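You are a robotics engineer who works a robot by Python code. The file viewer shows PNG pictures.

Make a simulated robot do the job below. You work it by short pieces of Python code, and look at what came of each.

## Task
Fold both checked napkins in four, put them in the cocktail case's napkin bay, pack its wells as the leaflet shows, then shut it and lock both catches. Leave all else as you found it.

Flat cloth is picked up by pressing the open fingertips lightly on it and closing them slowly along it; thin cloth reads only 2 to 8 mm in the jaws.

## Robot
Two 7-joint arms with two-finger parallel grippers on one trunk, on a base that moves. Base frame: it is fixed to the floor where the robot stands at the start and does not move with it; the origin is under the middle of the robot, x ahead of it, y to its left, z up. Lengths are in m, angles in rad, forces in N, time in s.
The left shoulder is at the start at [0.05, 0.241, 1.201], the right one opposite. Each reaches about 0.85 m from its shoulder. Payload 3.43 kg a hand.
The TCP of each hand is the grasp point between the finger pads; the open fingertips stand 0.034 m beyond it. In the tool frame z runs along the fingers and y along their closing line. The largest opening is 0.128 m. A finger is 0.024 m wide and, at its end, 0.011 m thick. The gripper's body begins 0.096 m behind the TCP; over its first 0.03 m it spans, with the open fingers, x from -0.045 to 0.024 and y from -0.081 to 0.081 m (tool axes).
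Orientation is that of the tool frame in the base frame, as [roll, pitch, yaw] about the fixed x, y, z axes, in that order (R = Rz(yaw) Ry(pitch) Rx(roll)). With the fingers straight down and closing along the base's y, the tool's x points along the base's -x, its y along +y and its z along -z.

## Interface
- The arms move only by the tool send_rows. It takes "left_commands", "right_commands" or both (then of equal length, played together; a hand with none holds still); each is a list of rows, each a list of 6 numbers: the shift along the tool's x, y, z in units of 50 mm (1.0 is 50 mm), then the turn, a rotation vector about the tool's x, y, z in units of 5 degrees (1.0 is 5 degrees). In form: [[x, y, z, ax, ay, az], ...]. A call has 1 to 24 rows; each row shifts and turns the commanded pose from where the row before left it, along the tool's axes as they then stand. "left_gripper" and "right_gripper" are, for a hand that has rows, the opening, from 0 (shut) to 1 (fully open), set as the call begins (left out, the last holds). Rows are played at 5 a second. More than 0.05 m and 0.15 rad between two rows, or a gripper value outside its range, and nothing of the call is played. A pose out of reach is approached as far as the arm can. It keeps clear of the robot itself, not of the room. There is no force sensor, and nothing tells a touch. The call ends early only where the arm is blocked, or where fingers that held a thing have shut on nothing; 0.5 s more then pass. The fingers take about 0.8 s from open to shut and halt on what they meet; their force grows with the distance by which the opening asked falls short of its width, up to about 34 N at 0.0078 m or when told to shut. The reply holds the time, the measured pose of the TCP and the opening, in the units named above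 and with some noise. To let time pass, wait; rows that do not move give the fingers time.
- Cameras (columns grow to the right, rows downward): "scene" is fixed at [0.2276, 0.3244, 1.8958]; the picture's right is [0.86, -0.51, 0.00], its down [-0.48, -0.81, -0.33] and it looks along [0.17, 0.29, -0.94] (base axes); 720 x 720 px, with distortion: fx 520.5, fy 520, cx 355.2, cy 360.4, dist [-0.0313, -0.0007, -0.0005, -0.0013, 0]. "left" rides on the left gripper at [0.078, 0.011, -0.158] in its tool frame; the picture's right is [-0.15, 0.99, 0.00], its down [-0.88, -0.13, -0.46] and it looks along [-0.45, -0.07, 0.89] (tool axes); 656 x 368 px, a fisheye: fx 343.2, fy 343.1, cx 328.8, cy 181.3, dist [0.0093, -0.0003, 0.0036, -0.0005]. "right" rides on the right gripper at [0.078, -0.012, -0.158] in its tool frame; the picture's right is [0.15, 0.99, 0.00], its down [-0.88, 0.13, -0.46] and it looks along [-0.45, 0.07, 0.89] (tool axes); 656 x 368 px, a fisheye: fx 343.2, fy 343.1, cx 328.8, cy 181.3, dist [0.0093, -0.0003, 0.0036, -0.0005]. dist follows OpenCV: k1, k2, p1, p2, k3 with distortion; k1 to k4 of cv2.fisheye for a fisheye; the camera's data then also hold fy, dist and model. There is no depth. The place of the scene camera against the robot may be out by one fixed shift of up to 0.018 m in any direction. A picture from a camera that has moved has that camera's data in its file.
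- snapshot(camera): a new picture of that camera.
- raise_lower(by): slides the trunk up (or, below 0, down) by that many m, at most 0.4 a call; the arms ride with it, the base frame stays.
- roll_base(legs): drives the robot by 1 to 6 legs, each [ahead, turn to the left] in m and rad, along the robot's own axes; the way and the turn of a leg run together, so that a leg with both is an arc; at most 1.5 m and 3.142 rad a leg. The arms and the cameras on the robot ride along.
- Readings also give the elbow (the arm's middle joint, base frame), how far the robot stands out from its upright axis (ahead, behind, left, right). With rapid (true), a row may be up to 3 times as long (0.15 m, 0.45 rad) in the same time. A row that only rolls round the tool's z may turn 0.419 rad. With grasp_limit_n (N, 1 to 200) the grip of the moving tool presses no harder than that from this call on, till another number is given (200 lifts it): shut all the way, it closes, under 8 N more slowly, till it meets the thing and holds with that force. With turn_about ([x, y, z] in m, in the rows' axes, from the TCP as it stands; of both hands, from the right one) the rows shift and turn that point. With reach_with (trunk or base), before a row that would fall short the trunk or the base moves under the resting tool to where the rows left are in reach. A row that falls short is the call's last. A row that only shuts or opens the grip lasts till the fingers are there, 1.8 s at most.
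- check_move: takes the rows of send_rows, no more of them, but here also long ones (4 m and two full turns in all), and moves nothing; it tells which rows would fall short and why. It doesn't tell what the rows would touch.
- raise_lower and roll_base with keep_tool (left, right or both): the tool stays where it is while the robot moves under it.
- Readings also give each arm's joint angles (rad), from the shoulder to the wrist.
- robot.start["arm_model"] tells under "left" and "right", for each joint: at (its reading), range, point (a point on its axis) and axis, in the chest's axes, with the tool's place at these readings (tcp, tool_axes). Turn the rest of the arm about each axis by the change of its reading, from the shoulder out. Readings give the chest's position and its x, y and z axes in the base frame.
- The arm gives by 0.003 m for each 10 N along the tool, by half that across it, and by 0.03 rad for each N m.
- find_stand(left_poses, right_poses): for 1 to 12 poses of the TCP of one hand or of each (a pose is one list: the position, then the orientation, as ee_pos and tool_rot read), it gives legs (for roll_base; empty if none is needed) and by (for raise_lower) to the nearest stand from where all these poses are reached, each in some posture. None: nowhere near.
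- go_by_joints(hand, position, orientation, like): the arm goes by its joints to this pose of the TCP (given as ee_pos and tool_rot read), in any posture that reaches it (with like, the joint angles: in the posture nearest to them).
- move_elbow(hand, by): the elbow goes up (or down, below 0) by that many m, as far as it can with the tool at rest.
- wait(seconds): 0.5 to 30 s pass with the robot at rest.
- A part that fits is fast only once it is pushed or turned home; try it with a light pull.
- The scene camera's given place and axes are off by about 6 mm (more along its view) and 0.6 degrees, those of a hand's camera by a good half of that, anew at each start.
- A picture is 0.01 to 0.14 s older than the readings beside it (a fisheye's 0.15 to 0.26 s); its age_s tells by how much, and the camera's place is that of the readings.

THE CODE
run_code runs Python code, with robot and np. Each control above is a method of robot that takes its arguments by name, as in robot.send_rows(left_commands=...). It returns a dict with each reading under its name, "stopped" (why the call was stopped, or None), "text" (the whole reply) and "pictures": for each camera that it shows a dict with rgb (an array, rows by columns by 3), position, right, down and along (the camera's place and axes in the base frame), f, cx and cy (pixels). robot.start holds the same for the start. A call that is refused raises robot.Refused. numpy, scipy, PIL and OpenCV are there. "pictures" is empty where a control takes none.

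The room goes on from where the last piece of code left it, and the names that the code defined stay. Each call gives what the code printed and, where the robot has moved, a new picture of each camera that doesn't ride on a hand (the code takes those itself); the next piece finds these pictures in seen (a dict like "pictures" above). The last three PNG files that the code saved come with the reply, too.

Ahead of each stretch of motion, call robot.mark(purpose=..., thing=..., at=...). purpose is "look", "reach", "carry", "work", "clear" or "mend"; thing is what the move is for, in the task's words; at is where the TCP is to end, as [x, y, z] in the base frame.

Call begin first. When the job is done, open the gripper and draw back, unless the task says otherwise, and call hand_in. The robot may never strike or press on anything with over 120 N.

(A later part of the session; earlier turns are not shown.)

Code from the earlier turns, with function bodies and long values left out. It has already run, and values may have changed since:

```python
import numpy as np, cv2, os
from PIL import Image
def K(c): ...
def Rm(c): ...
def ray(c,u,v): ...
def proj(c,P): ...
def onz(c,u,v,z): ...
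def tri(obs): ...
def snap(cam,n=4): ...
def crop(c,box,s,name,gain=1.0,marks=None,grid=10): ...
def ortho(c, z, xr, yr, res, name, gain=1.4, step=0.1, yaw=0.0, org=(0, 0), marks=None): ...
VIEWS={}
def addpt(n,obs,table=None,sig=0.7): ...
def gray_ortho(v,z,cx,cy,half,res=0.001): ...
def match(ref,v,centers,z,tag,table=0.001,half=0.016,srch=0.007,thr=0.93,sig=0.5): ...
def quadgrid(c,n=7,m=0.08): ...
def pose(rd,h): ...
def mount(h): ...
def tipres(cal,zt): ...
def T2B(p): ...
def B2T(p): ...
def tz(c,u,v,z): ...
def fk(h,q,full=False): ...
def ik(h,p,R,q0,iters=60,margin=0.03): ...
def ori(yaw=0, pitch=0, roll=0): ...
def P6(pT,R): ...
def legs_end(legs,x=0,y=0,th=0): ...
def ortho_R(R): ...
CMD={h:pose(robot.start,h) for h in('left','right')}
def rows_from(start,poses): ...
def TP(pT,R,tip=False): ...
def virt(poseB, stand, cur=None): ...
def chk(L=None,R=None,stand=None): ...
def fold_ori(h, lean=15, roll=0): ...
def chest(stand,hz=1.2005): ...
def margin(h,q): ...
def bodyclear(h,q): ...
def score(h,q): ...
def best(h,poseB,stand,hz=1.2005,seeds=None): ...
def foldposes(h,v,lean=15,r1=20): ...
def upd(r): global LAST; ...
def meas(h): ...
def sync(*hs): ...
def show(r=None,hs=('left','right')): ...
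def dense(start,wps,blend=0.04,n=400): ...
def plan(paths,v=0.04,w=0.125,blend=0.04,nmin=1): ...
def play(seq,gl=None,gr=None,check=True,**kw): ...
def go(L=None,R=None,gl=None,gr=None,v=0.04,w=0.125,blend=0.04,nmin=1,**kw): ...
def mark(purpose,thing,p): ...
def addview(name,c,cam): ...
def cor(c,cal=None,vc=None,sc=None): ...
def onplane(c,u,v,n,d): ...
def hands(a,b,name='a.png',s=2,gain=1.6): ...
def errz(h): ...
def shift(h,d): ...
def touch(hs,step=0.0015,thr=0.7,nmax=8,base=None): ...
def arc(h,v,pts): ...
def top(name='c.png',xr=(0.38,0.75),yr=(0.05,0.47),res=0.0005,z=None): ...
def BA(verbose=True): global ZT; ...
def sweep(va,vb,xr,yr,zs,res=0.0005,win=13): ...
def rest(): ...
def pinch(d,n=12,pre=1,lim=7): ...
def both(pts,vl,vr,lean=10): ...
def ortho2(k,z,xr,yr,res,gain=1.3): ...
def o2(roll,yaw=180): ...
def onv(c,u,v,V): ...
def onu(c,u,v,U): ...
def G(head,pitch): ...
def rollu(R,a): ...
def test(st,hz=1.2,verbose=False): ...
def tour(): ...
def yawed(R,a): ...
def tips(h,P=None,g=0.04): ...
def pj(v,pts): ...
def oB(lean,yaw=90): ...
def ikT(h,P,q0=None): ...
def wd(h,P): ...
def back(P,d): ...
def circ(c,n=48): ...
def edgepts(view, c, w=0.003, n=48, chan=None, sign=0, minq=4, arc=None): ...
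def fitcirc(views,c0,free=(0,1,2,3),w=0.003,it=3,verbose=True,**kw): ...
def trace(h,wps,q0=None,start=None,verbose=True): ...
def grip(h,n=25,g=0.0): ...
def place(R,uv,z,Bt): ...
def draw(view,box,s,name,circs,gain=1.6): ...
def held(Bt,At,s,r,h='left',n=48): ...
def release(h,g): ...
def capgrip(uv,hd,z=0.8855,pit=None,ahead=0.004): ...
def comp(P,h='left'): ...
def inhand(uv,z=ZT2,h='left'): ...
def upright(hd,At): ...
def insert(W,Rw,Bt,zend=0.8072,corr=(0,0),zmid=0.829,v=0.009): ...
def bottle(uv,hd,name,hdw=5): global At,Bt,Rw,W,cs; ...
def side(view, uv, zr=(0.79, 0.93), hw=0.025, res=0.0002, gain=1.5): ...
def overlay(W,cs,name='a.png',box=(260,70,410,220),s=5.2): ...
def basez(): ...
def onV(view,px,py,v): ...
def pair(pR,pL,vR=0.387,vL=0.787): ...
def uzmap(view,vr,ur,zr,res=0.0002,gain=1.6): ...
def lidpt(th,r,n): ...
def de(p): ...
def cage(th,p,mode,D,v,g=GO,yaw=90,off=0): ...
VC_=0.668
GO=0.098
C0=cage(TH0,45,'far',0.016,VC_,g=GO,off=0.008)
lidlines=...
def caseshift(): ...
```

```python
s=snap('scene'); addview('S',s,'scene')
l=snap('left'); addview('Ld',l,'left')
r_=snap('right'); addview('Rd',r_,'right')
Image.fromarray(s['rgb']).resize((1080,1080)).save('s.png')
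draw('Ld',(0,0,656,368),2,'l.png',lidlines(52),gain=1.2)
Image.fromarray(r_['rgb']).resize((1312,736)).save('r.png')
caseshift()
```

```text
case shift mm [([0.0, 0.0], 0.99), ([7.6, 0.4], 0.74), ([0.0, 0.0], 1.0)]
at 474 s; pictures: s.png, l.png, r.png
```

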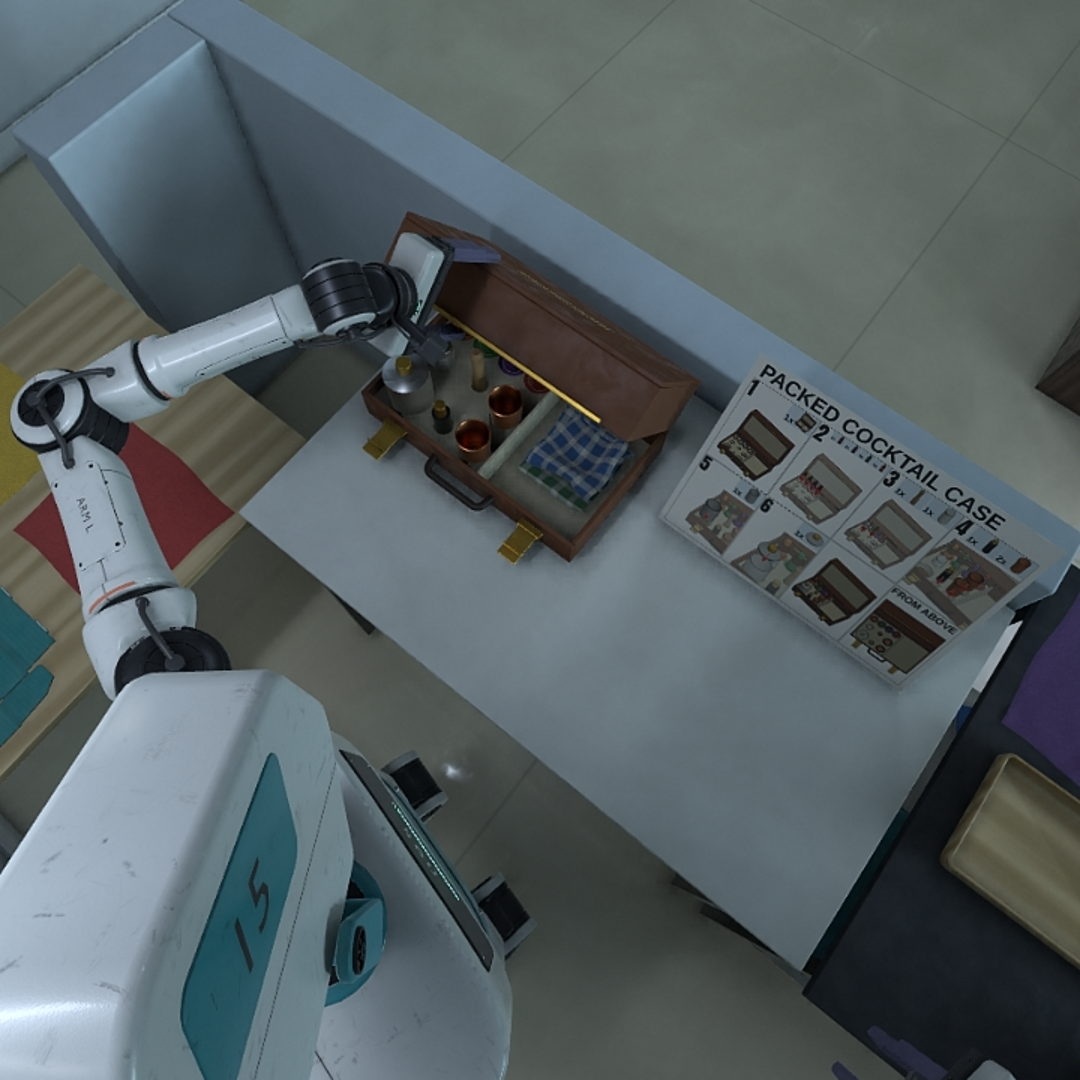

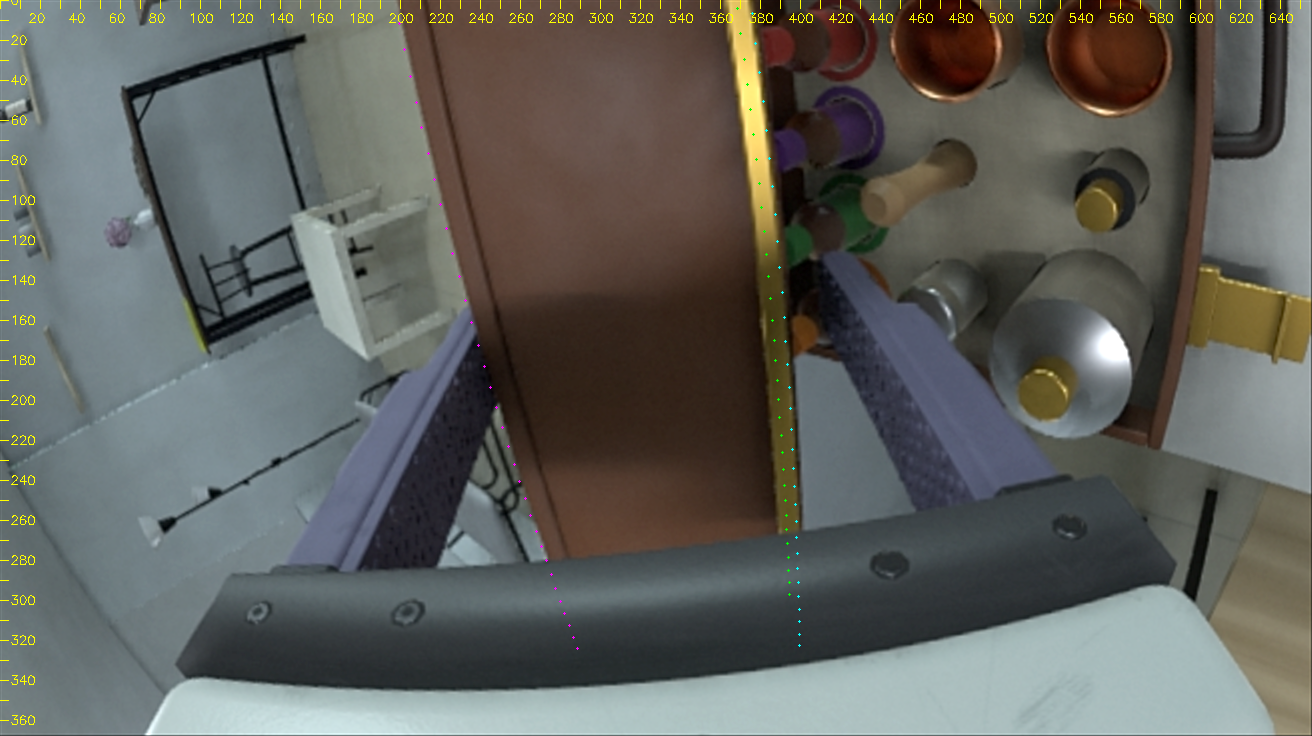

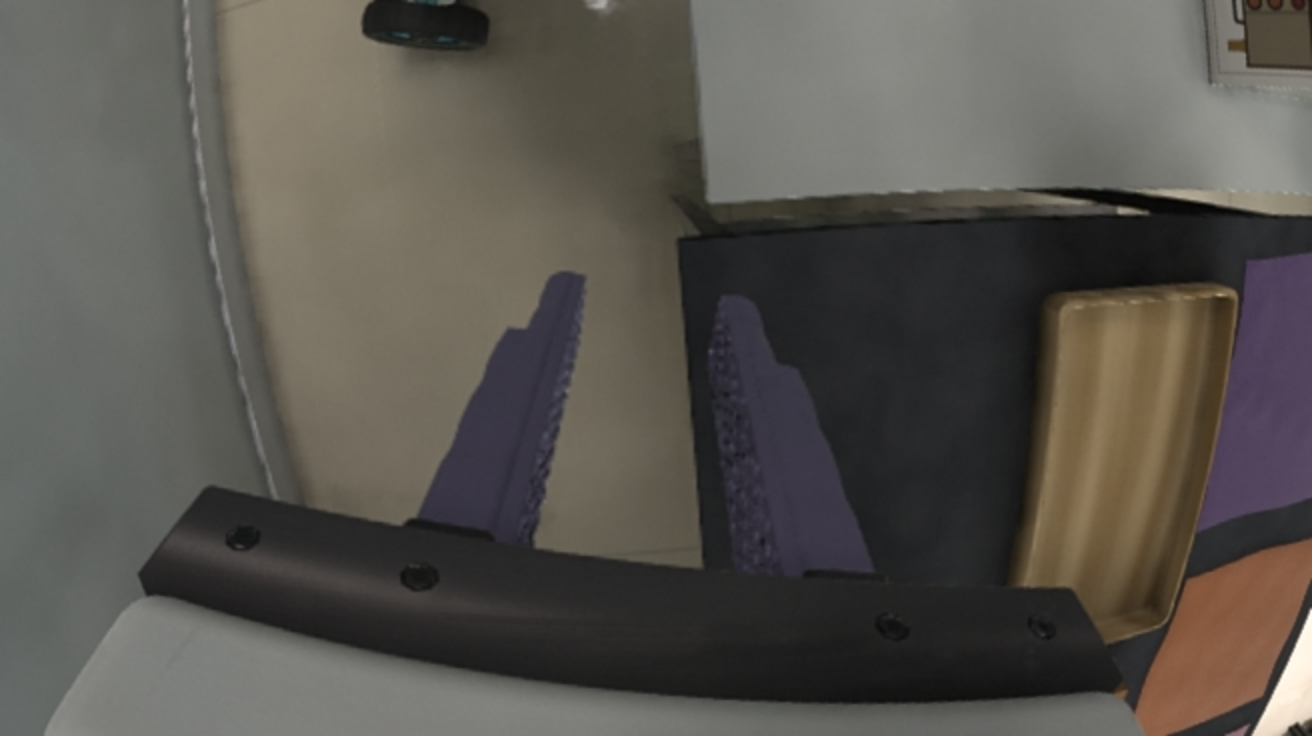

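```python
def lidgap(th,P,g):
    # signed clearances of near and far pads to the lid's profile at angle th
    tip=B2T(P[0]+P[1][:,2]*0.034)[[0,2]]; zt=B2T(P[1][:,2])[[0,2]]; d=zt/np.linalg.norm(zt); e=np.array([-d[1],d[0]])
    prof=[lidpt(th,r,0) for r in np.linspace(0.23,0.246,9)]+[lidpt(th,0.246,n) for n in(0.003,0.009)]+[lidpt(th,0.238,n) for n in np.linspace(0,0.083,30)]+[lidpt(th,r,0.083) for r in np.linspace(0.238,0.1,140)]
    q=np.array([[(p-tip)@d,(p-tip)@e] for p in prof]); m=q[:,0]<0.002
    return round((q[m,1].min()+g/2)*1000,1),round((g/2-q[m,1].max())*1000,1)
W=[cage(42,45,'near',0.028,VC_),cage(32,45,'near',0.022,VC_)]
for th,P in((52,CMD['left']),(42,W[0]),(32,W[1])): print(th,lidgap(th,P,0.098),B2T(P[0]+P[1][:,2]*0.034).round(3))
mark('work','case lid',W[-1])
go(L=W,v=0.022)
show(['left']); rest()
addview('Ld',snap('left'),'left')
draw('Ld',(0,0,656,368),2,'l.png',lidlines(32),gain=1.2)
```

```text
52 (np.float64(14.6), np.float64(0.0)) [0.796 0.668 1.049]
42 (np.float64(-3.4), np.float64(16.8)) [0.767 0.668 1.045]
32 (np.float64(-4.8), np.float64(12.3)) [0.738 0.668 1.016]
Traceback (most recent call last):
  File "code138", line 11, in <module>
    show(['left']); rest()
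    ~~~~^^^^^^^^^^
  File "code14", line 16, in show
    if r.get('stopped'): print('STOPPED:',r['stopped'])
       ^^^^^
AttributeError: 'list' object has no attribute 'get'
at 475 s; pictures: scene
```

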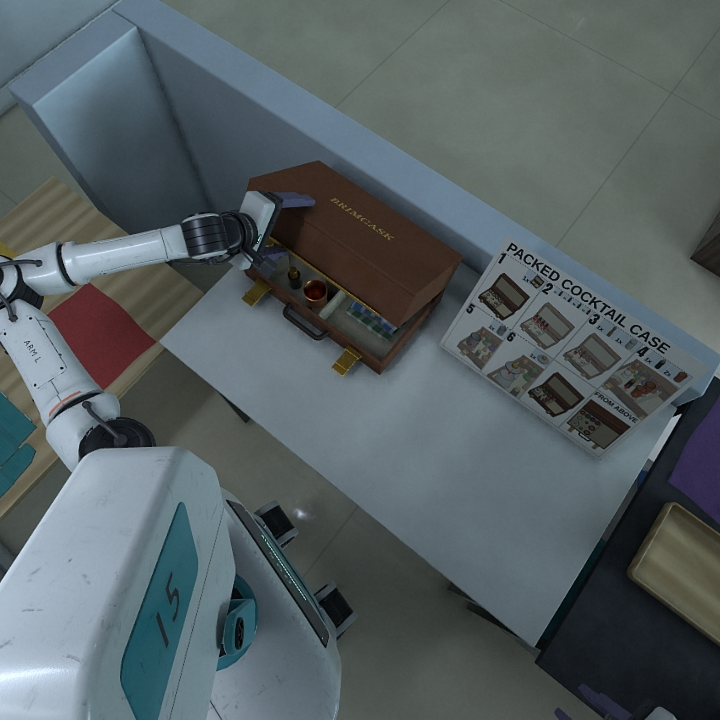

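```python
show(hs=['left']); rest()
addview('Ld',snap('left'),'left'); addview('S',snap('scene'),'scene')
draw('Ld',(0,0,656,368),2,'l.png',lidlines(32),gain=1.2)
draw('S',(220,140,480,400),4,'s.png',lidlines(32),gain=1.5)
caseshift(); print(B2T(CMD['left'][0]+CMD['left'][1][:,2]*0.034))
```

```text
left tcp [0.7142 0.6671 1.0404] tip [0.7382 0.6672 1.0163] err mm [ 0.7 -0.9  0. ] deg [0.1 0.1 0.2] grip 0.0984 q [ 1.02  1.68 -1.04  2.05 -2.07  0.93 -0.75]
t 475.5 chest [0.1223 0.2999 1.2006]
case shift mm [([0.0, 0.0], 0.99), ([9.8, 0.6], 0.73), ([0.0, 0.0], 1.0)]
[0.7375 0.668  1.0163]
at 476 s; pictures: scene, l.png, s.png
```

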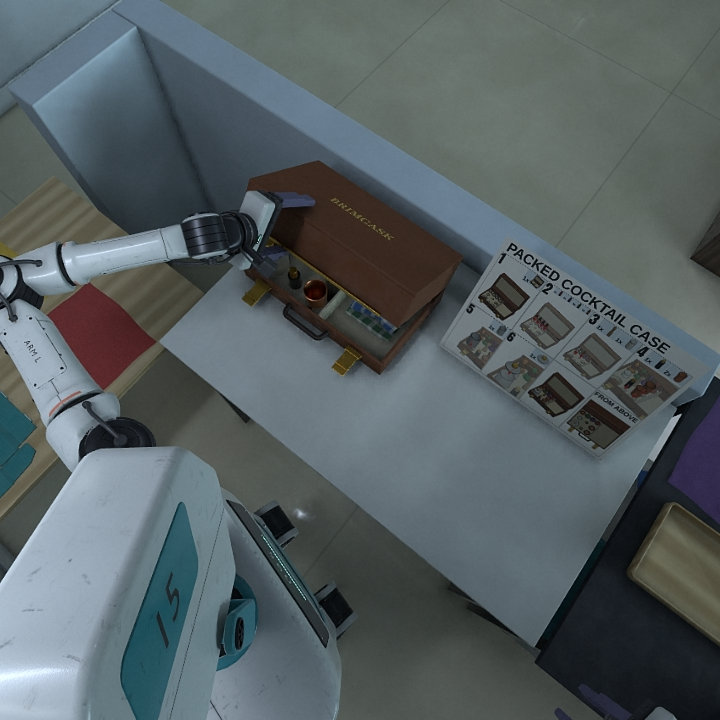

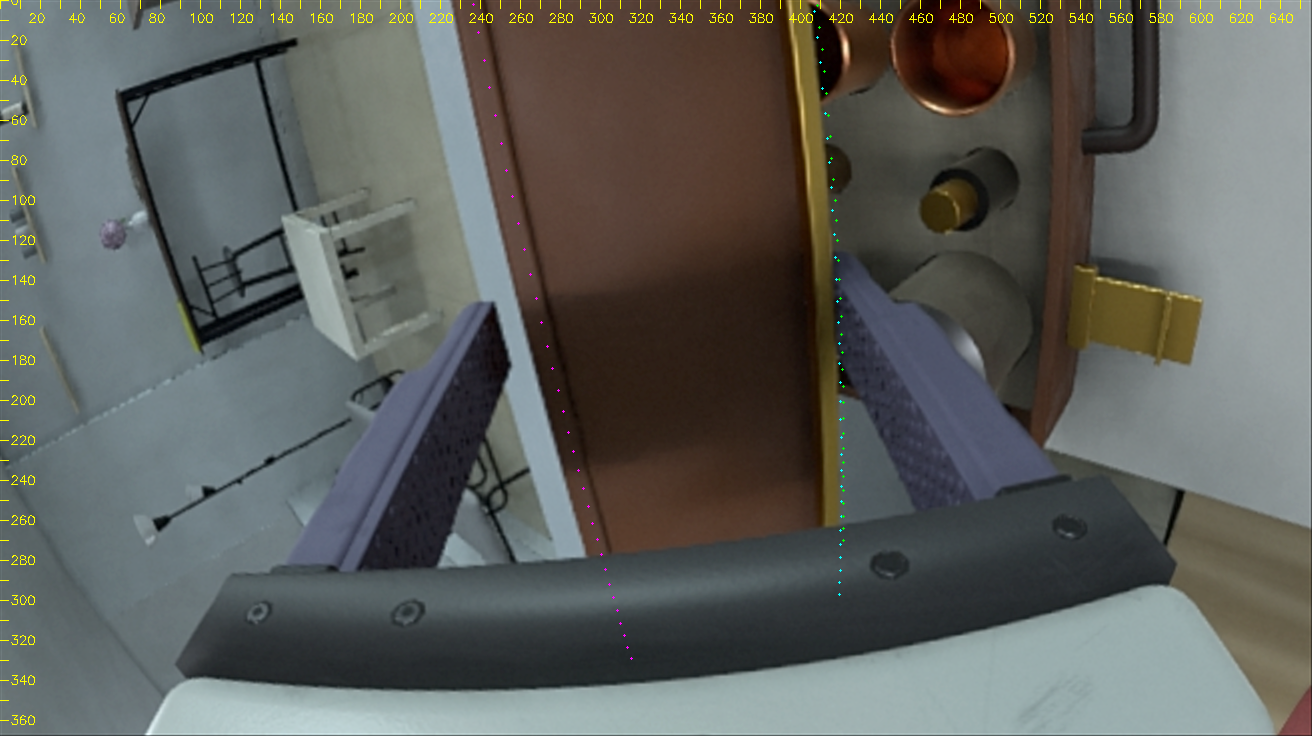

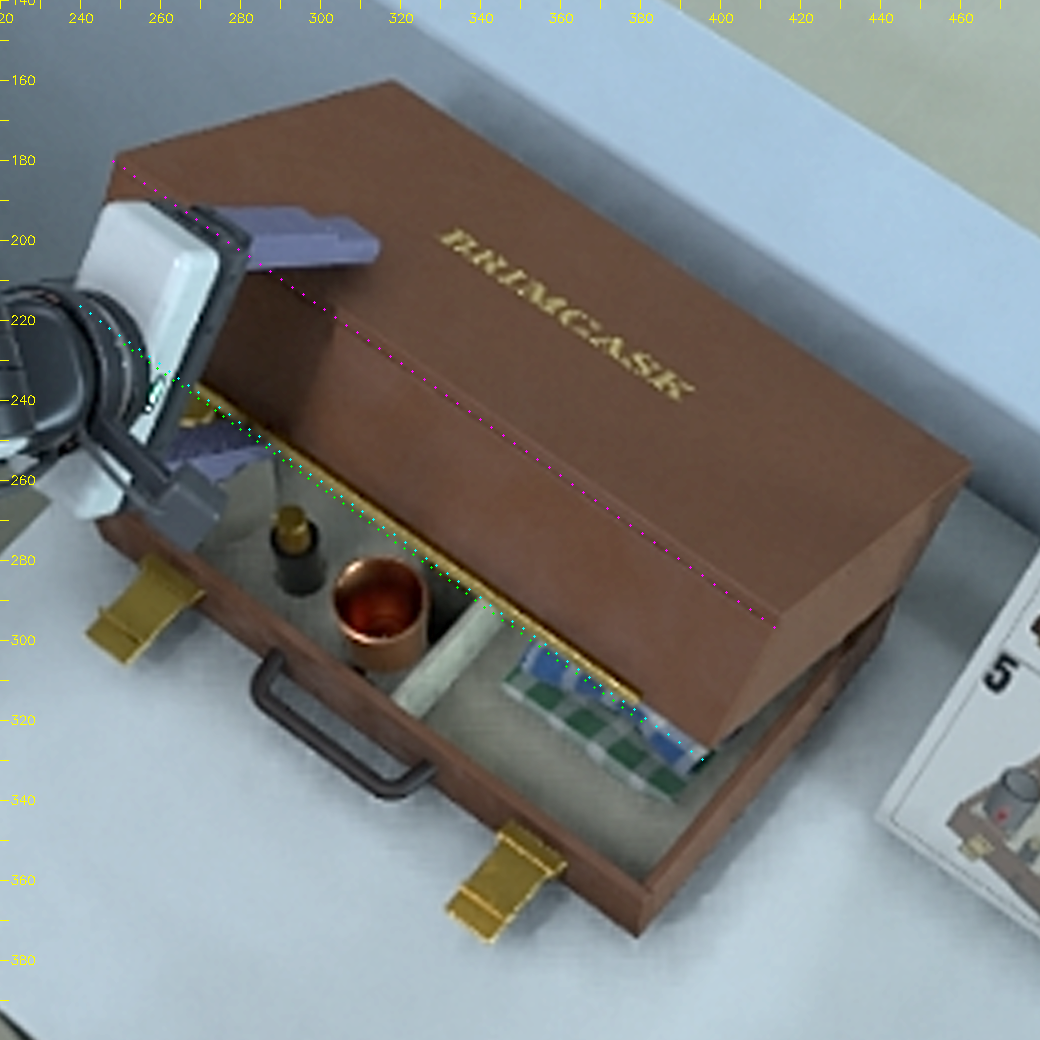

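```python
def neartip(P,g):
    tip=B2T(P[0]+P[1][:,2]*0.036)[[0,2]]; zt=B2T(P[1][:,2])[[0,2]]; d=zt/np.linalg.norm(zt); e=np.array([-d[1],d[0]])
    return (tip-e*g/2).round(4),(tip+e*g/2).round(4)
W=[cage(20,46,'near',0.02,VC_,g=0.128),cage(10,46,'near',0.012,VC_,g=0.128),cage(3,46,'near',0.006,VC_,g=0.128),cage(-1,46,'near',0.004,VC_,g=0.128)]
for th,P in zip((21,11,4,0),W): print(th,lidgap(th,P,0.128),neartip(P,0.128))
print(chk(W)['text'][:300])
trace('left',W)
# catches with the same orientation
for v in (0.714,0.46):
  for p in (30,35,40,45):
    for yw in (90,):
        A=[TP([0.56,v,0.83],oB(p,yw),True),TP([0.595,v,0.815],oB(p,yw),True),TP([0.635,v,0.868],oB(p,yw),True)]
        print(v,p,end=' '); trace('left',A)
for pt in ((0.70,0.587),(0.72,0.57),(0.75,0.55),(0.70,0.55)):
  for p in (40,50,60):
    A=[TP([pt[0]-0.15,pt[1]-0.15,1.05],G(42,p),True),TP([pt[0],pt[1],0.94],G(42,p),True)]
    print(pt,p,end=' '); trace('right',A)
```

```text
21 (np.float64(1.2), np.float64(27.1)) (array([0.6787, 0.9347]), array([0.7676, 1.0267]))
11 (np.float64(1.1), np.float64(18.9)) (array([0.6613, 0.8989]), array([0.7502, 0.991 ]))
4 (np.float64(1.0), np.float64(11.7)) (array([0.6532, 0.8733]), array([0.7422, 0.9654]))
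0 (np.float64(0.9), np.float64(5.2)) (array([0.6513, 0.8575]), array([0.7402, 0.9496]))
every row is in reach
max e 0.0001 end q [ 0.89  1.73 -1.36  2.14 -2.61  0.66 -0.29] qmin [ 0.89  1.69 -1.36  2.05 -2.61  0.66 -0.75] elbow [0.281 0.828 1.223] wrist [0.5   0.668 1.093]
0.714 30 max e 0.0003 end q [ 0.87  1.82 -1.34  2.07 -2.06  0.67 -0.78] qmin [ 0.84  1.69 -1.58  2.05 -2.43  0.52 -0.78] elbow [0.26  0.829 1.242] wrist [0.5   0.714 1.102]
0.714 35 max e 0.0003 end q [ 0.89  1.85 -1.44  2.11 -2.27  0.57 -0.61] qmin [ 0.89  1.69 -1.74  2.05 -2.72  0.48 -0.75] elbow [0.25  0.829 1.245] wrist [0.48  0.714 1.089]
0.714 40 max e 0.0003 end q [ 1.31  1.89 -1.84  2.14 -2.45  0.57 -0.57] qmin [ 0.93  1.69 -2.14  2.05 -2.83  0.49 -0.75] elbow [0.224 0.833 1.216] wrist [0.461 0.714 1.075]
0.714 45 max e 0.0002 end q [ 1.71  1.99 -2.19  2.16 -2.57  0.58 -0.63] qmin [ 0.94  1.69 -2.44  2.05 -2.83  0.49 -0.75] elbow [0.191 0.83  1.173] wrist [0.444 0.714 1.059]
0.46 30 max e 0.0003 end q [ 0.92  1.09 -1.22  2.26 -2.46  1.47 -0.18] qmin [ 0.77  1.09 -1.32  2.05 -2.68  0.92 -0.75] elbow [0.419 0.75  1.109] wrist [0.5   0.46  1.102]
0.46 35 max e 0.0003 end q [ 1.04  1.12 -1.43  2.31 -2.58  1.42 -0.06] qmin [ 0.74  1.1  -1.54  2.05 -2.83  0.92 -0.75] elbow [0.422 0.753 1.125] wrist [0.48  0.46  1.089]
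0.46 40 max e 0.0084 end q [ 1.92  0.87 -2.52  2.35 -2.67  1.18  0.53] qmin [ 0.78  0.79 -2.54  2.05 -2.83  0.92 -0.75] elbow [0.478 0.698 1.257] wrist [0.461 0.46  1.075]
0.46 45 max e 0.0239 end q [ 1.86  0.85 -2.54  2.37 -2.82  1.28  0.62] qmin [ 0.46  0.67 -2.54  2.05 -2.83  0.92 -0.75] elbow [0.484 0.693 1.245] wrist [0.444 0.46  1.059]
(0.7, 0.587) 40 max e 0.1411 end q [ 1.3  -0.37 -1.44  0.92 -2.26  0.97  0.6 ] qmin [ 1.25 -0.37 -1.51  0.92 -2.26  0.97 -1.18] elbow [0.409 0.117 1.127] wrist [0.58  0.364 1.127]
(0.7, 0.587) 50 max e 0.0924 end q [ 1.23 -0.37 -1.5   0.97 -2.37  0.82  0.64] qmin [ 1.23 -0.37 -1.57  0.97 -2.45  0.82 -1.18] elbow [0.403 0.118 1.108] wrist [0.556 0.376 1.094]
(0.7, 0.587) 60 max e 0.0521 end q [ 1.13 -0.37 -1.52  1.02 -2.64  0.66  0.75] qmin [ 1.12 -0.37 -1.57  1.02 -2.74  0.66 -1.18] elbow [0.393 0.121 1.082] wrist [0.532 0.386 1.062]
(0.72, 0.57) 40 max e 0.1168 end q [ 1.32 -0.37 -1.48  0.87 -2.16  0.92  0.53] qmin [ 1.25 -0.37 -1.57  0.87 -2.17  0.92 -1.18] elbow [0.41  0.116 1.134] wrist [0.59  0.358 1.124]
(0.72, 0.57) 50 max e 0.0917 end q [ 1.4  -0.37 -1.73  0.92 -2.17  0.67  0.73] qmin [ 1.25 -0.37 -1.73  0.92 -2.42  0.67 -1.18] elbow [0.414 0.115 1.151] wrist [0.574 0.364 1.099]
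(0.72, 0.57) 60 max e 0.0556 end q [ 1.31 -0.37 -1.73  0.95 -2.5   0.54  0.92] qmin [ 1.14 -0.37 -1.73  0.95 -2.7   0.54 -1.18] elbow [0.408 0.117 1.124] wrist [0.554 0.373 1.065]
(0.75, 0.55) 40 max e 0.1133 end q [ 1.33 -0.37 -1.41  0.8  -2.17  0.88  0.42] qmin [ 1.25 -0.37 -1.57  0.8  -2.17  0.88 -1.18] elbow [0.411 0.116 1.135] wrist [0.61  0.341 1.134]
(0.75, 0.55) 50 max e 0.0777 end q [ 1.4  -0.37 -1.69  0.83 -2.1   0.62  0.59] qmin [ 1.25 -0.37 -1.69  0.83 -2.37  0.62 -1.18] elbow [0.414 0.115 1.15 ] wrist [0.597 0.349 1.104]
(0.75, 0.55) 60 max e 0.0462 end q [ 1.33 -0.37 -1.75  0.87 -2.36  0.45  0.8 ] qmin [ 1.15 -0.37 -1.75  0.87 -2.63  0.45 -1.18] elbow [0.41  0.116 1.131] wrist [0.578 0.357 1.066]
(0.7, 0.55) 40 max e 0.0919 end q [ 1.29 -0.37 -1.38  0.94 -2.27  0.99  0.52] qmin [ 1.25 -0.37 -1.57  0.94 -2.27  0.97 -1.18] elbow [0.408 0.117 1.125] wrist [0.577 0.365 1.139]
(0.7, 0.55) 50 max e 0.0496 end q [ 1.4  -0.37 -1.69  0.99 -2.23  0.71  0.76] qmin [ 1.25 -0.37 -1.69  0.99 -2.44  0.71 -1.18] elbow [0.414 0.115 1.149] wrist [0.555 0.377 1.106]
(0.7, 0.55) 60 max e 0.0024 end q [ 1.2  -0.37 -1.57  1.06 -2.65  0.64  0.84] qmin [ 1.12 -0.37 -1.57  1.06 -2.73  0.64 -1.18] elbow [0.399 0.119 1.097] wrist [0.525 0.391 1.075]
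at 476 s; pictures: scene
```

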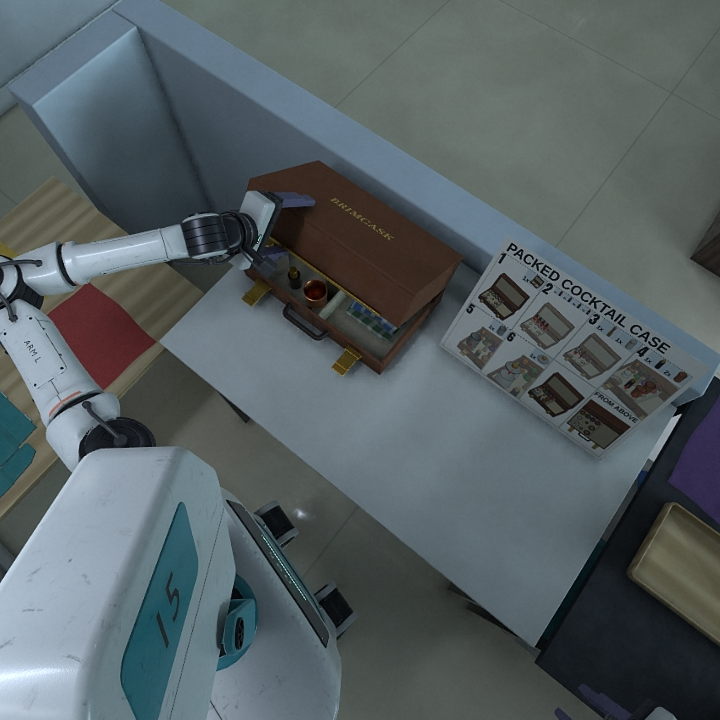

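```python
W=[cage(20,46,'near',0.02,VC_,g=0.128),cage(10,46,'near',0.012,VC_,g=0.128),cage(3,46,'near',0.006,VC_,g=0.128),cage(-1,46,'near',0.003,VC_,g=0.128)]
mark('work','case lid',W[-1])
go(L=W,gl=0.128,v=0.014,blend=0.02)
show(hs=['left']); rest()
addview('Le',snap('left'),'left'); addview('S',snap('scene'),'scene')
draw('Le',(0,0,656,368),2,'l.png',lidlines(0),gain=1.2)
draw('S',(220,140,480,400),4,'s.png',lidlines(0),gain=1.5)
caseshift()
```

```text
left tcp [0.6701 0.6674 0.9298] tip [0.6945 0.6674 0.9061] err mm [ 0.9 -0.6  0.5] deg [-0.   0.1  0.1] grip 0.1274 q [ 0.87  1.73 -1.33  2.14 -2.6   0.66 -0.29]
t 478.6 chest [0.1223 0.2998 1.2007]
case shift mm [([0.0, 0.0], 0.99), ([1.3, 20.8], 0.49), ([0.0, 0.0], 1.0)]
at 479 s; pictures: scene, l.png, s.png
```

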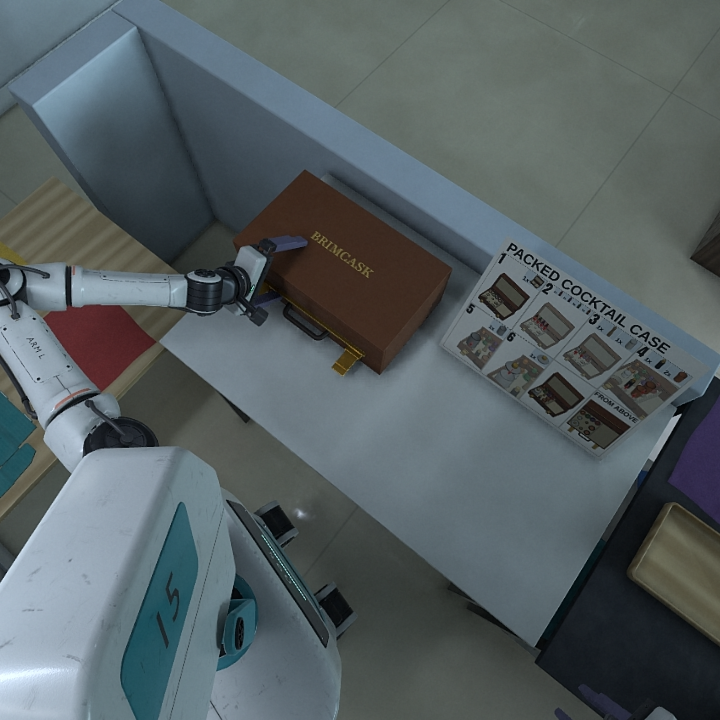

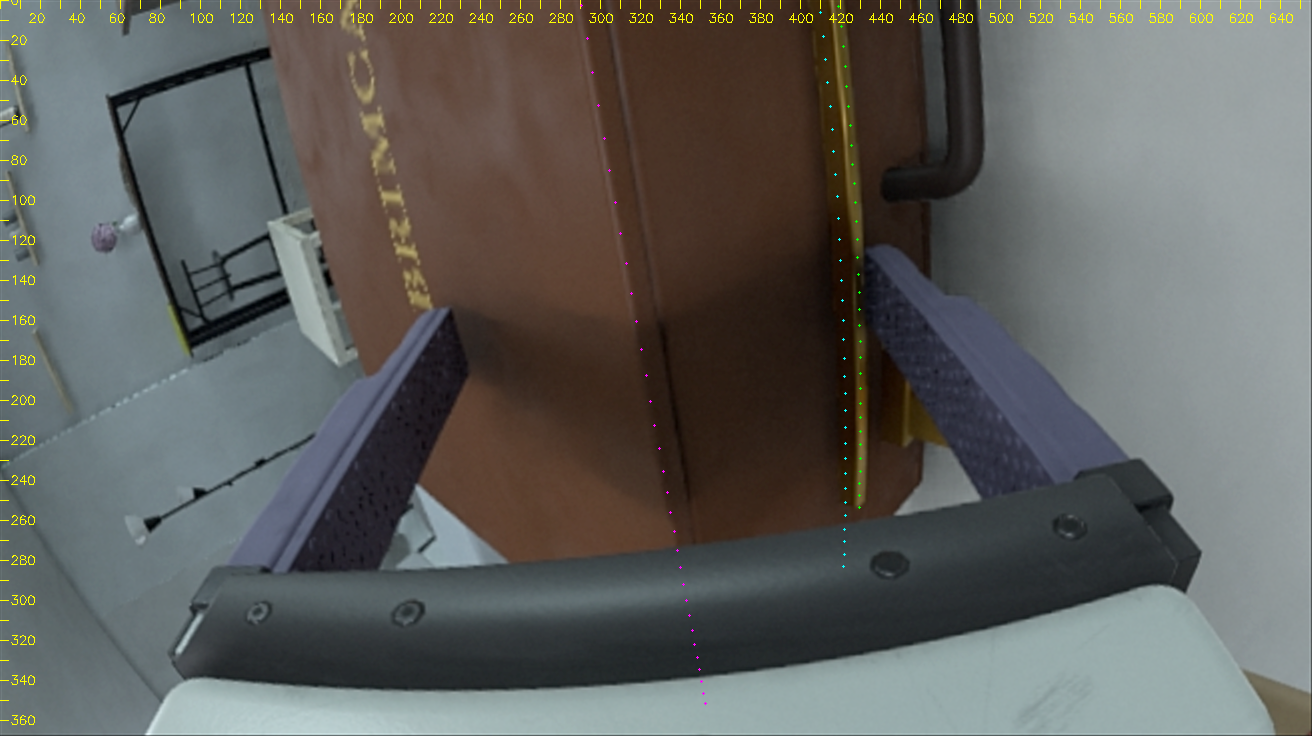

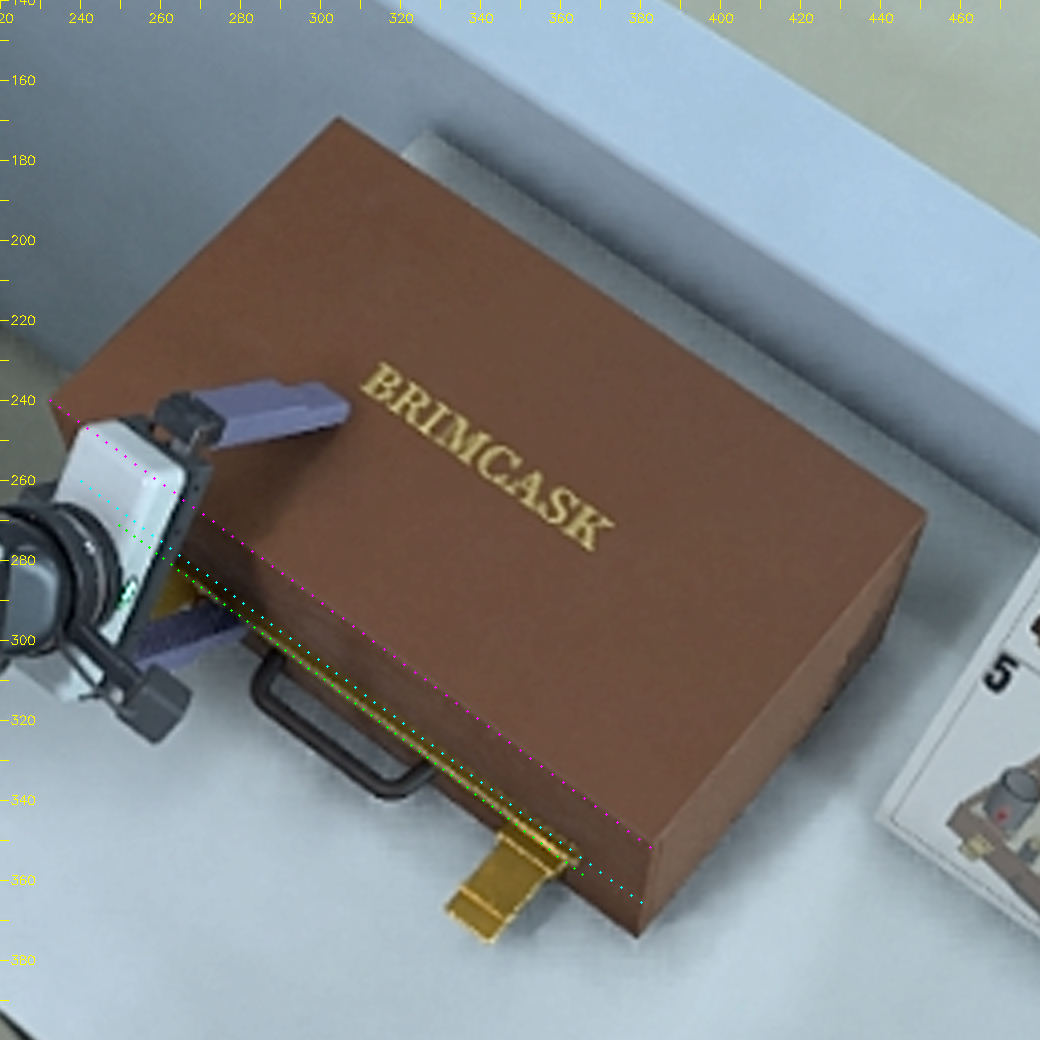

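```python
o=crop(VIEWS['Le'],(400,100,600,280),6,'l.png',1.6)
for pt in ((0.70,0.52),(0.72,0.50),(0.70,0.50),(0.70,0.48)):
  for hd in (20,35,50):
   for p in (45,55):
    A=[TP([pt[0]-0.15,pt[1]-0.2,1.05],G(hd,p),True),TP([pt[0],pt[1],0.94],G(hd,p),True)]
    print(pt,hd,p,end=' '); trace('right',A)
```

```text
(0.7, 0.52) 20 45 max e 0.1071 end q [ 1.21 -0.37 -1.42  1.07 -2.64  1.22  1.05] qmin [ 1.21 -0.37 -1.57  1.07 -2.64  1.21 -1.18] elbow [0.402 0.118 1.105] wrist [0.539 0.385 1.12 ]
(0.7, 0.52) 20 55 max e 0.0352 end q [ 0.96 -0.37 -1.33  1.19 -2.83  1.12  0.96] qmin [ 0.96 -0.37 -1.57  1.19 -2.83  1.11 -1.18] elbow [0.371 0.125 1.042] wrist [0.497 0.396 1.08 ]
(0.7, 0.52) 35 45 max e 0.0462 end q [ 1.22 -0.37 -1.37  1.04 -2.48  1.01  0.67] qmin [ 1.22 -0.37 -1.57  1.04 -2.48  0.93 -1.18] elbow [0.403 0.118 1.107] wrist [0.55  0.379 1.128]
(0.7, 0.52) 35 55 max e 0.0000 end q [ 1.17 -0.37 -1.48  1.11 -2.67  0.86  0.84] qmin [ 1.17 -0.37 -1.48  1.11 -2.69  0.86 -1.18] elbow [0.397 0.118 1.091] wrist [0.519 0.393 1.095]
(0.7, 0.52) 50 45 max e 0.0049 end q [ 1.38 -0.37 -1.57  0.93 -1.96  0.75  0.29] qmin [ 1.25 -0.37 -1.57  0.93 -2.18  0.75 -1.18] elbow [0.413 0.116 1.148] wrist [0.574 0.369 1.13 ]
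(0.7, 0.52) 50 55 max e 0.0000 end q [ 1.17 -0.29 -1.41  1.07 -2.31  0.69  0.33] qmin [ 1.17 -0.29 -1.41  1.07 -2.39  0.69 -1.18] elbow [0.401 0.094 1.09 ] wrist [0.558 0.351 1.095]
(0.72, 0.5) 20 45 max e 0.0818 end q [ 1.22 -0.37 -1.38  1.03 -2.63  1.16  0.97] qmin [ 1.22 -0.37 -1.57  1.03 -2.63  1.12 -1.18] elbow [0.403 0.118 1.107] wrist [0.552 0.378 1.125]
(0.72, 0.5) 20 55 max e 0.0217 end q [ 1.38 -0.37 -1.74  1.13 -2.64  0.96  1.35] qmin [ 1.21 -0.37 -1.74  1.13 -2.8   0.96 -1.18] elbow [0.413 0.116 1.143] wrist [0.514 0.394 1.092]
(0.72, 0.5) 35 45 max e 0.0206 end q [ 1.45 -0.37 -1.69  0.98 -2.14  0.8   0.77] qmin [ 1.25 -0.37 -1.69  0.98 -2.37  0.8  -1.18] elbow [0.416 0.115 1.164] wrist [0.564 0.374 1.127]
(0.72, 0.5) 35 55 max e 0.0000 end q [ 1.17 -0.33 -1.44  1.09 -2.64  0.83  0.77] qmin [ 1.17 -0.33 -1.44  1.09 -2.65  0.83 -1.18] elbow [0.399 0.107 1.09 ] wrist [0.539 0.373 1.095]
(0.72, 0.5) 50 45 max e 0.0006 end q [ 1.4  -0.37 -1.57  0.84 -1.85  0.73  0.16] qmin [ 1.25 -0.37 -1.57  0.84 -2.13  0.73 -1.18] elbow [0.414 0.115 1.152] wrist [0.597 0.353 1.131]
(0.72, 0.5) 50 55 max e 0.0000 end q [ 1.18 -0.26 -1.38  1.03 -2.23  0.66  0.22] qmin [ 1.18 -0.26 -1.38  1.03 -2.32  0.66 -1.18] elbow [0.403 0.086 1.091] wrist [0.578 0.331 1.095]
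(0.7, 0.5) 20 45 max e 0.0733 end q [ 1.19 -0.37 -1.38  1.1  -2.67  1.22  0.99] qmin [ 1.19 -0.37 -1.57  1.1  -2.67  1.17 -1.18] elbow [0.4   0.119 1.099] wrist [0.533 0.387 1.126]
(0.7, 0.5) 20 55 max e 0.0285 end q [ 1.18 -0.37 -1.56  1.2  -2.83  1.08  1.2 ] qmin [ 1.18 -0.37 -1.58  1.2  -2.83  1.08 -1.18] elbow [0.398 0.119 1.095] wrist [0.488 0.406 1.091]
(0.7, 0.5) 35 45 max e 0.0034 end q [ 1.37 -0.37 -1.57  1.05 -2.29  0.91  0.76] qmin [ 1.25 -0.37 -1.57  1.05 -2.4   0.91 -1.18] elbow [0.413 0.116 1.143] wrist [0.542 0.387 1.13 ]
(0.7, 0.5) 35 55 max e 0.0000 end q [ 1.16 -0.3  -1.46  1.2  -2.68  0.88  0.83] qmin [ 1.16 -0.3  -1.46  1.2  -2.68  0.88 -1.18] elbow [0.399 0.098 1.085] wrist [0.519 0.373 1.095]
(0.7, 0.5) 50 45 max e 0.0000 end q [ 1.27 -0.33 -1.39  0.98 -2.11  0.86  0.22] qmin [ 1.25 -0.33 -1.39  0.98 -2.17  0.86 -1.18] elbow [0.409 0.105 1.119] wrist [0.577 0.354 1.131]
(0.7, 0.5) 50 55 max e 0.0000 end q [ 1.16 -0.22 -1.4   1.15 -2.31  0.7   0.33] qmin [ 1.16 -0.22 -1.4   1.15 -2.37  0.7  -1.18] elbow [0.401 0.074 1.085] wrist [0.558 0.331 1.095]
(0.7, 0.48) 20 45 max e 0.0395 end q [ 1.23 -0.37 -1.43  1.11 -2.6   1.19  1.  ] qmin [ 1.23 -0.37 -1.57  1.11 -2.6   1.14 -1.18] elbow [0.404 0.118 1.11 ] wrist [0.53  0.39  1.128]
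(0.7, 0.48) 20 55 max e 0.0037 end q [ 1.24 -0.37 -1.6   1.2  -2.78  1.09  1.23] qmin [ 1.24 -0.37 -1.6   1.2  -2.78  1.09 -1.18] elbow [0.403 0.117 1.108] wrist [0.492 0.404 1.095]
(0.7, 0.48) 35 45 max e 0.0000 end q [ 1.28 -0.32 -1.45  1.12 -2.38  0.98  0.69] qmin [ 1.25 -0.32 -1.45  1.12 -2.39  0.98 -1.18] elbow [0.41  0.102 1.119] wrist [0.544 0.37  1.131]
(0.7, 0.48) 35 55 max e 0.0000 end q [ 1.15 -0.23 -1.45  1.27 -2.68  0.9   0.82] qmin [ 1.15 -0.23 -1.45  1.27 -2.68  0.9  -1.18] elbow [0.399 0.078 1.08 ] wrist [0.519 0.353 1.095]
(0.7, 0.48) 50 45 max e 0.0000 end q [ 1.26 -0.26 -1.39  1.06 -2.12  0.88  0.22] qmin [ 1.25 -0.26 -1.39  1.06 -2.15  0.88 -1.18] elbow [0.411 0.084 1.115] wrist [0.577 0.334 1.131]
(0.7, 0.48) 50 55 max e 0.0000 end q [ 1.16 -0.16 -1.39  1.21 -2.3   0.71  0.32] qmin [ 1.16 -0.16 -1.39  1.21 -2.34  0.71 -1.18] elbow [0.401 0.055 1.082] wrist [0.558 0.311 1.095]
at 479 s; pictures: l.png
```

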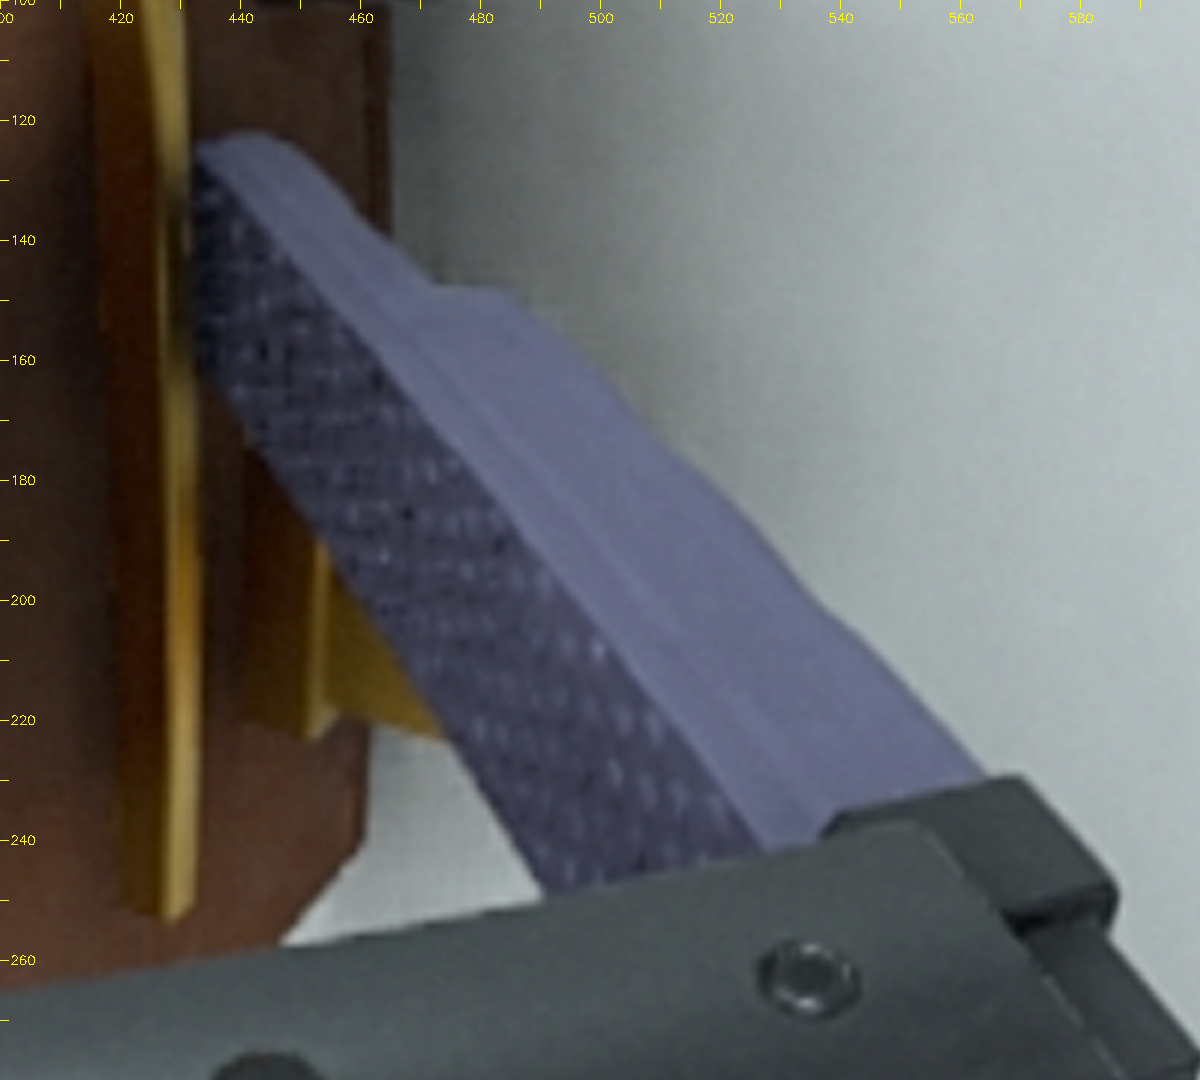

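```python
V=cor('Le'); P0=meas('left')
def ontool(V,P,u,v,x):
    d=P[1].T@ray(V,u,v); o=P[1].T@(V['position']-P[0]); t=(x-o[0])/d[0]; return o+t*d
for px in [(433,125),(443,122),(450,125),(472,147),(484,149),(497,161),(510,175),(536,200),(545,207),(564,228),(480,182),(527,240)]:
    print(px,((ontool(V,P0,*px,0.012)-[0,0.064,0.034])*1000).round(1))
V=cor('Ld')
for nm,px,z in [('tip r',(600,149),0.834),('tip l',(595,182),0.834),('rib r',(585,146),0.84),('root r',(548,139),0.834),('root l',(544,172),0.834)]:
    print(nm,tz(V,*px,z).round(4))
o=crop(VIEWS['Ld'],(520,115,620,200),10,'l.png',1.4)
S=cor('S')
for nm,px in (('R tip a',(331.5,367)),('R tip b',(342,375.3))): print(nm,tz(S,*px,0.834).round(4))
S=cor('S0')
for nm,px in (('L tip a',(241.5,297.5)),('L tip b',(251,305.8))): print(nm,tz(S,*px,0.834).round(4))
```

```text
(433, 125) [12.   1.3 -1.1]
(443, 122) [12.   8.8  2.2]
(450, 125) [12.  11.1 -4.6]
(472, 147) [ 12.   11.  -40.3]
(484, 149) [ 12.   16.  -44.5]
(497, 161) [ 12.   16.3 -59.4]
(510, 175) [ 12.   15.9 -73.9]
(536, 200) [ 12.   16.7 -95.6]
(545, 207) [  12.    17.6 -101. ]
(564, 228) [  12.    17.5 -114.9]
(480, 182) [ 12.    0.5 -76. ]
(527, 240) [  12.     1.3 -116.6]
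tip r [0.5924 0.7017 0.834 ]
tip l [0.591  0.7338 0.834 ]
rib r [0.6066 0.6998 0.84  ]
root r [0.6429 0.7028 0.834 ]
root l [0.6427 0.7366 0.834 ]
R tip a [0.5954 0.4716 0.834 ]
R tip b [0.5951 0.4422 0.834 ]
L tip a [0.5954 0.7355 0.834 ]
L tip b [0.5936 0.7047 0.834 ]
at 479 s; pictures: l.png
```

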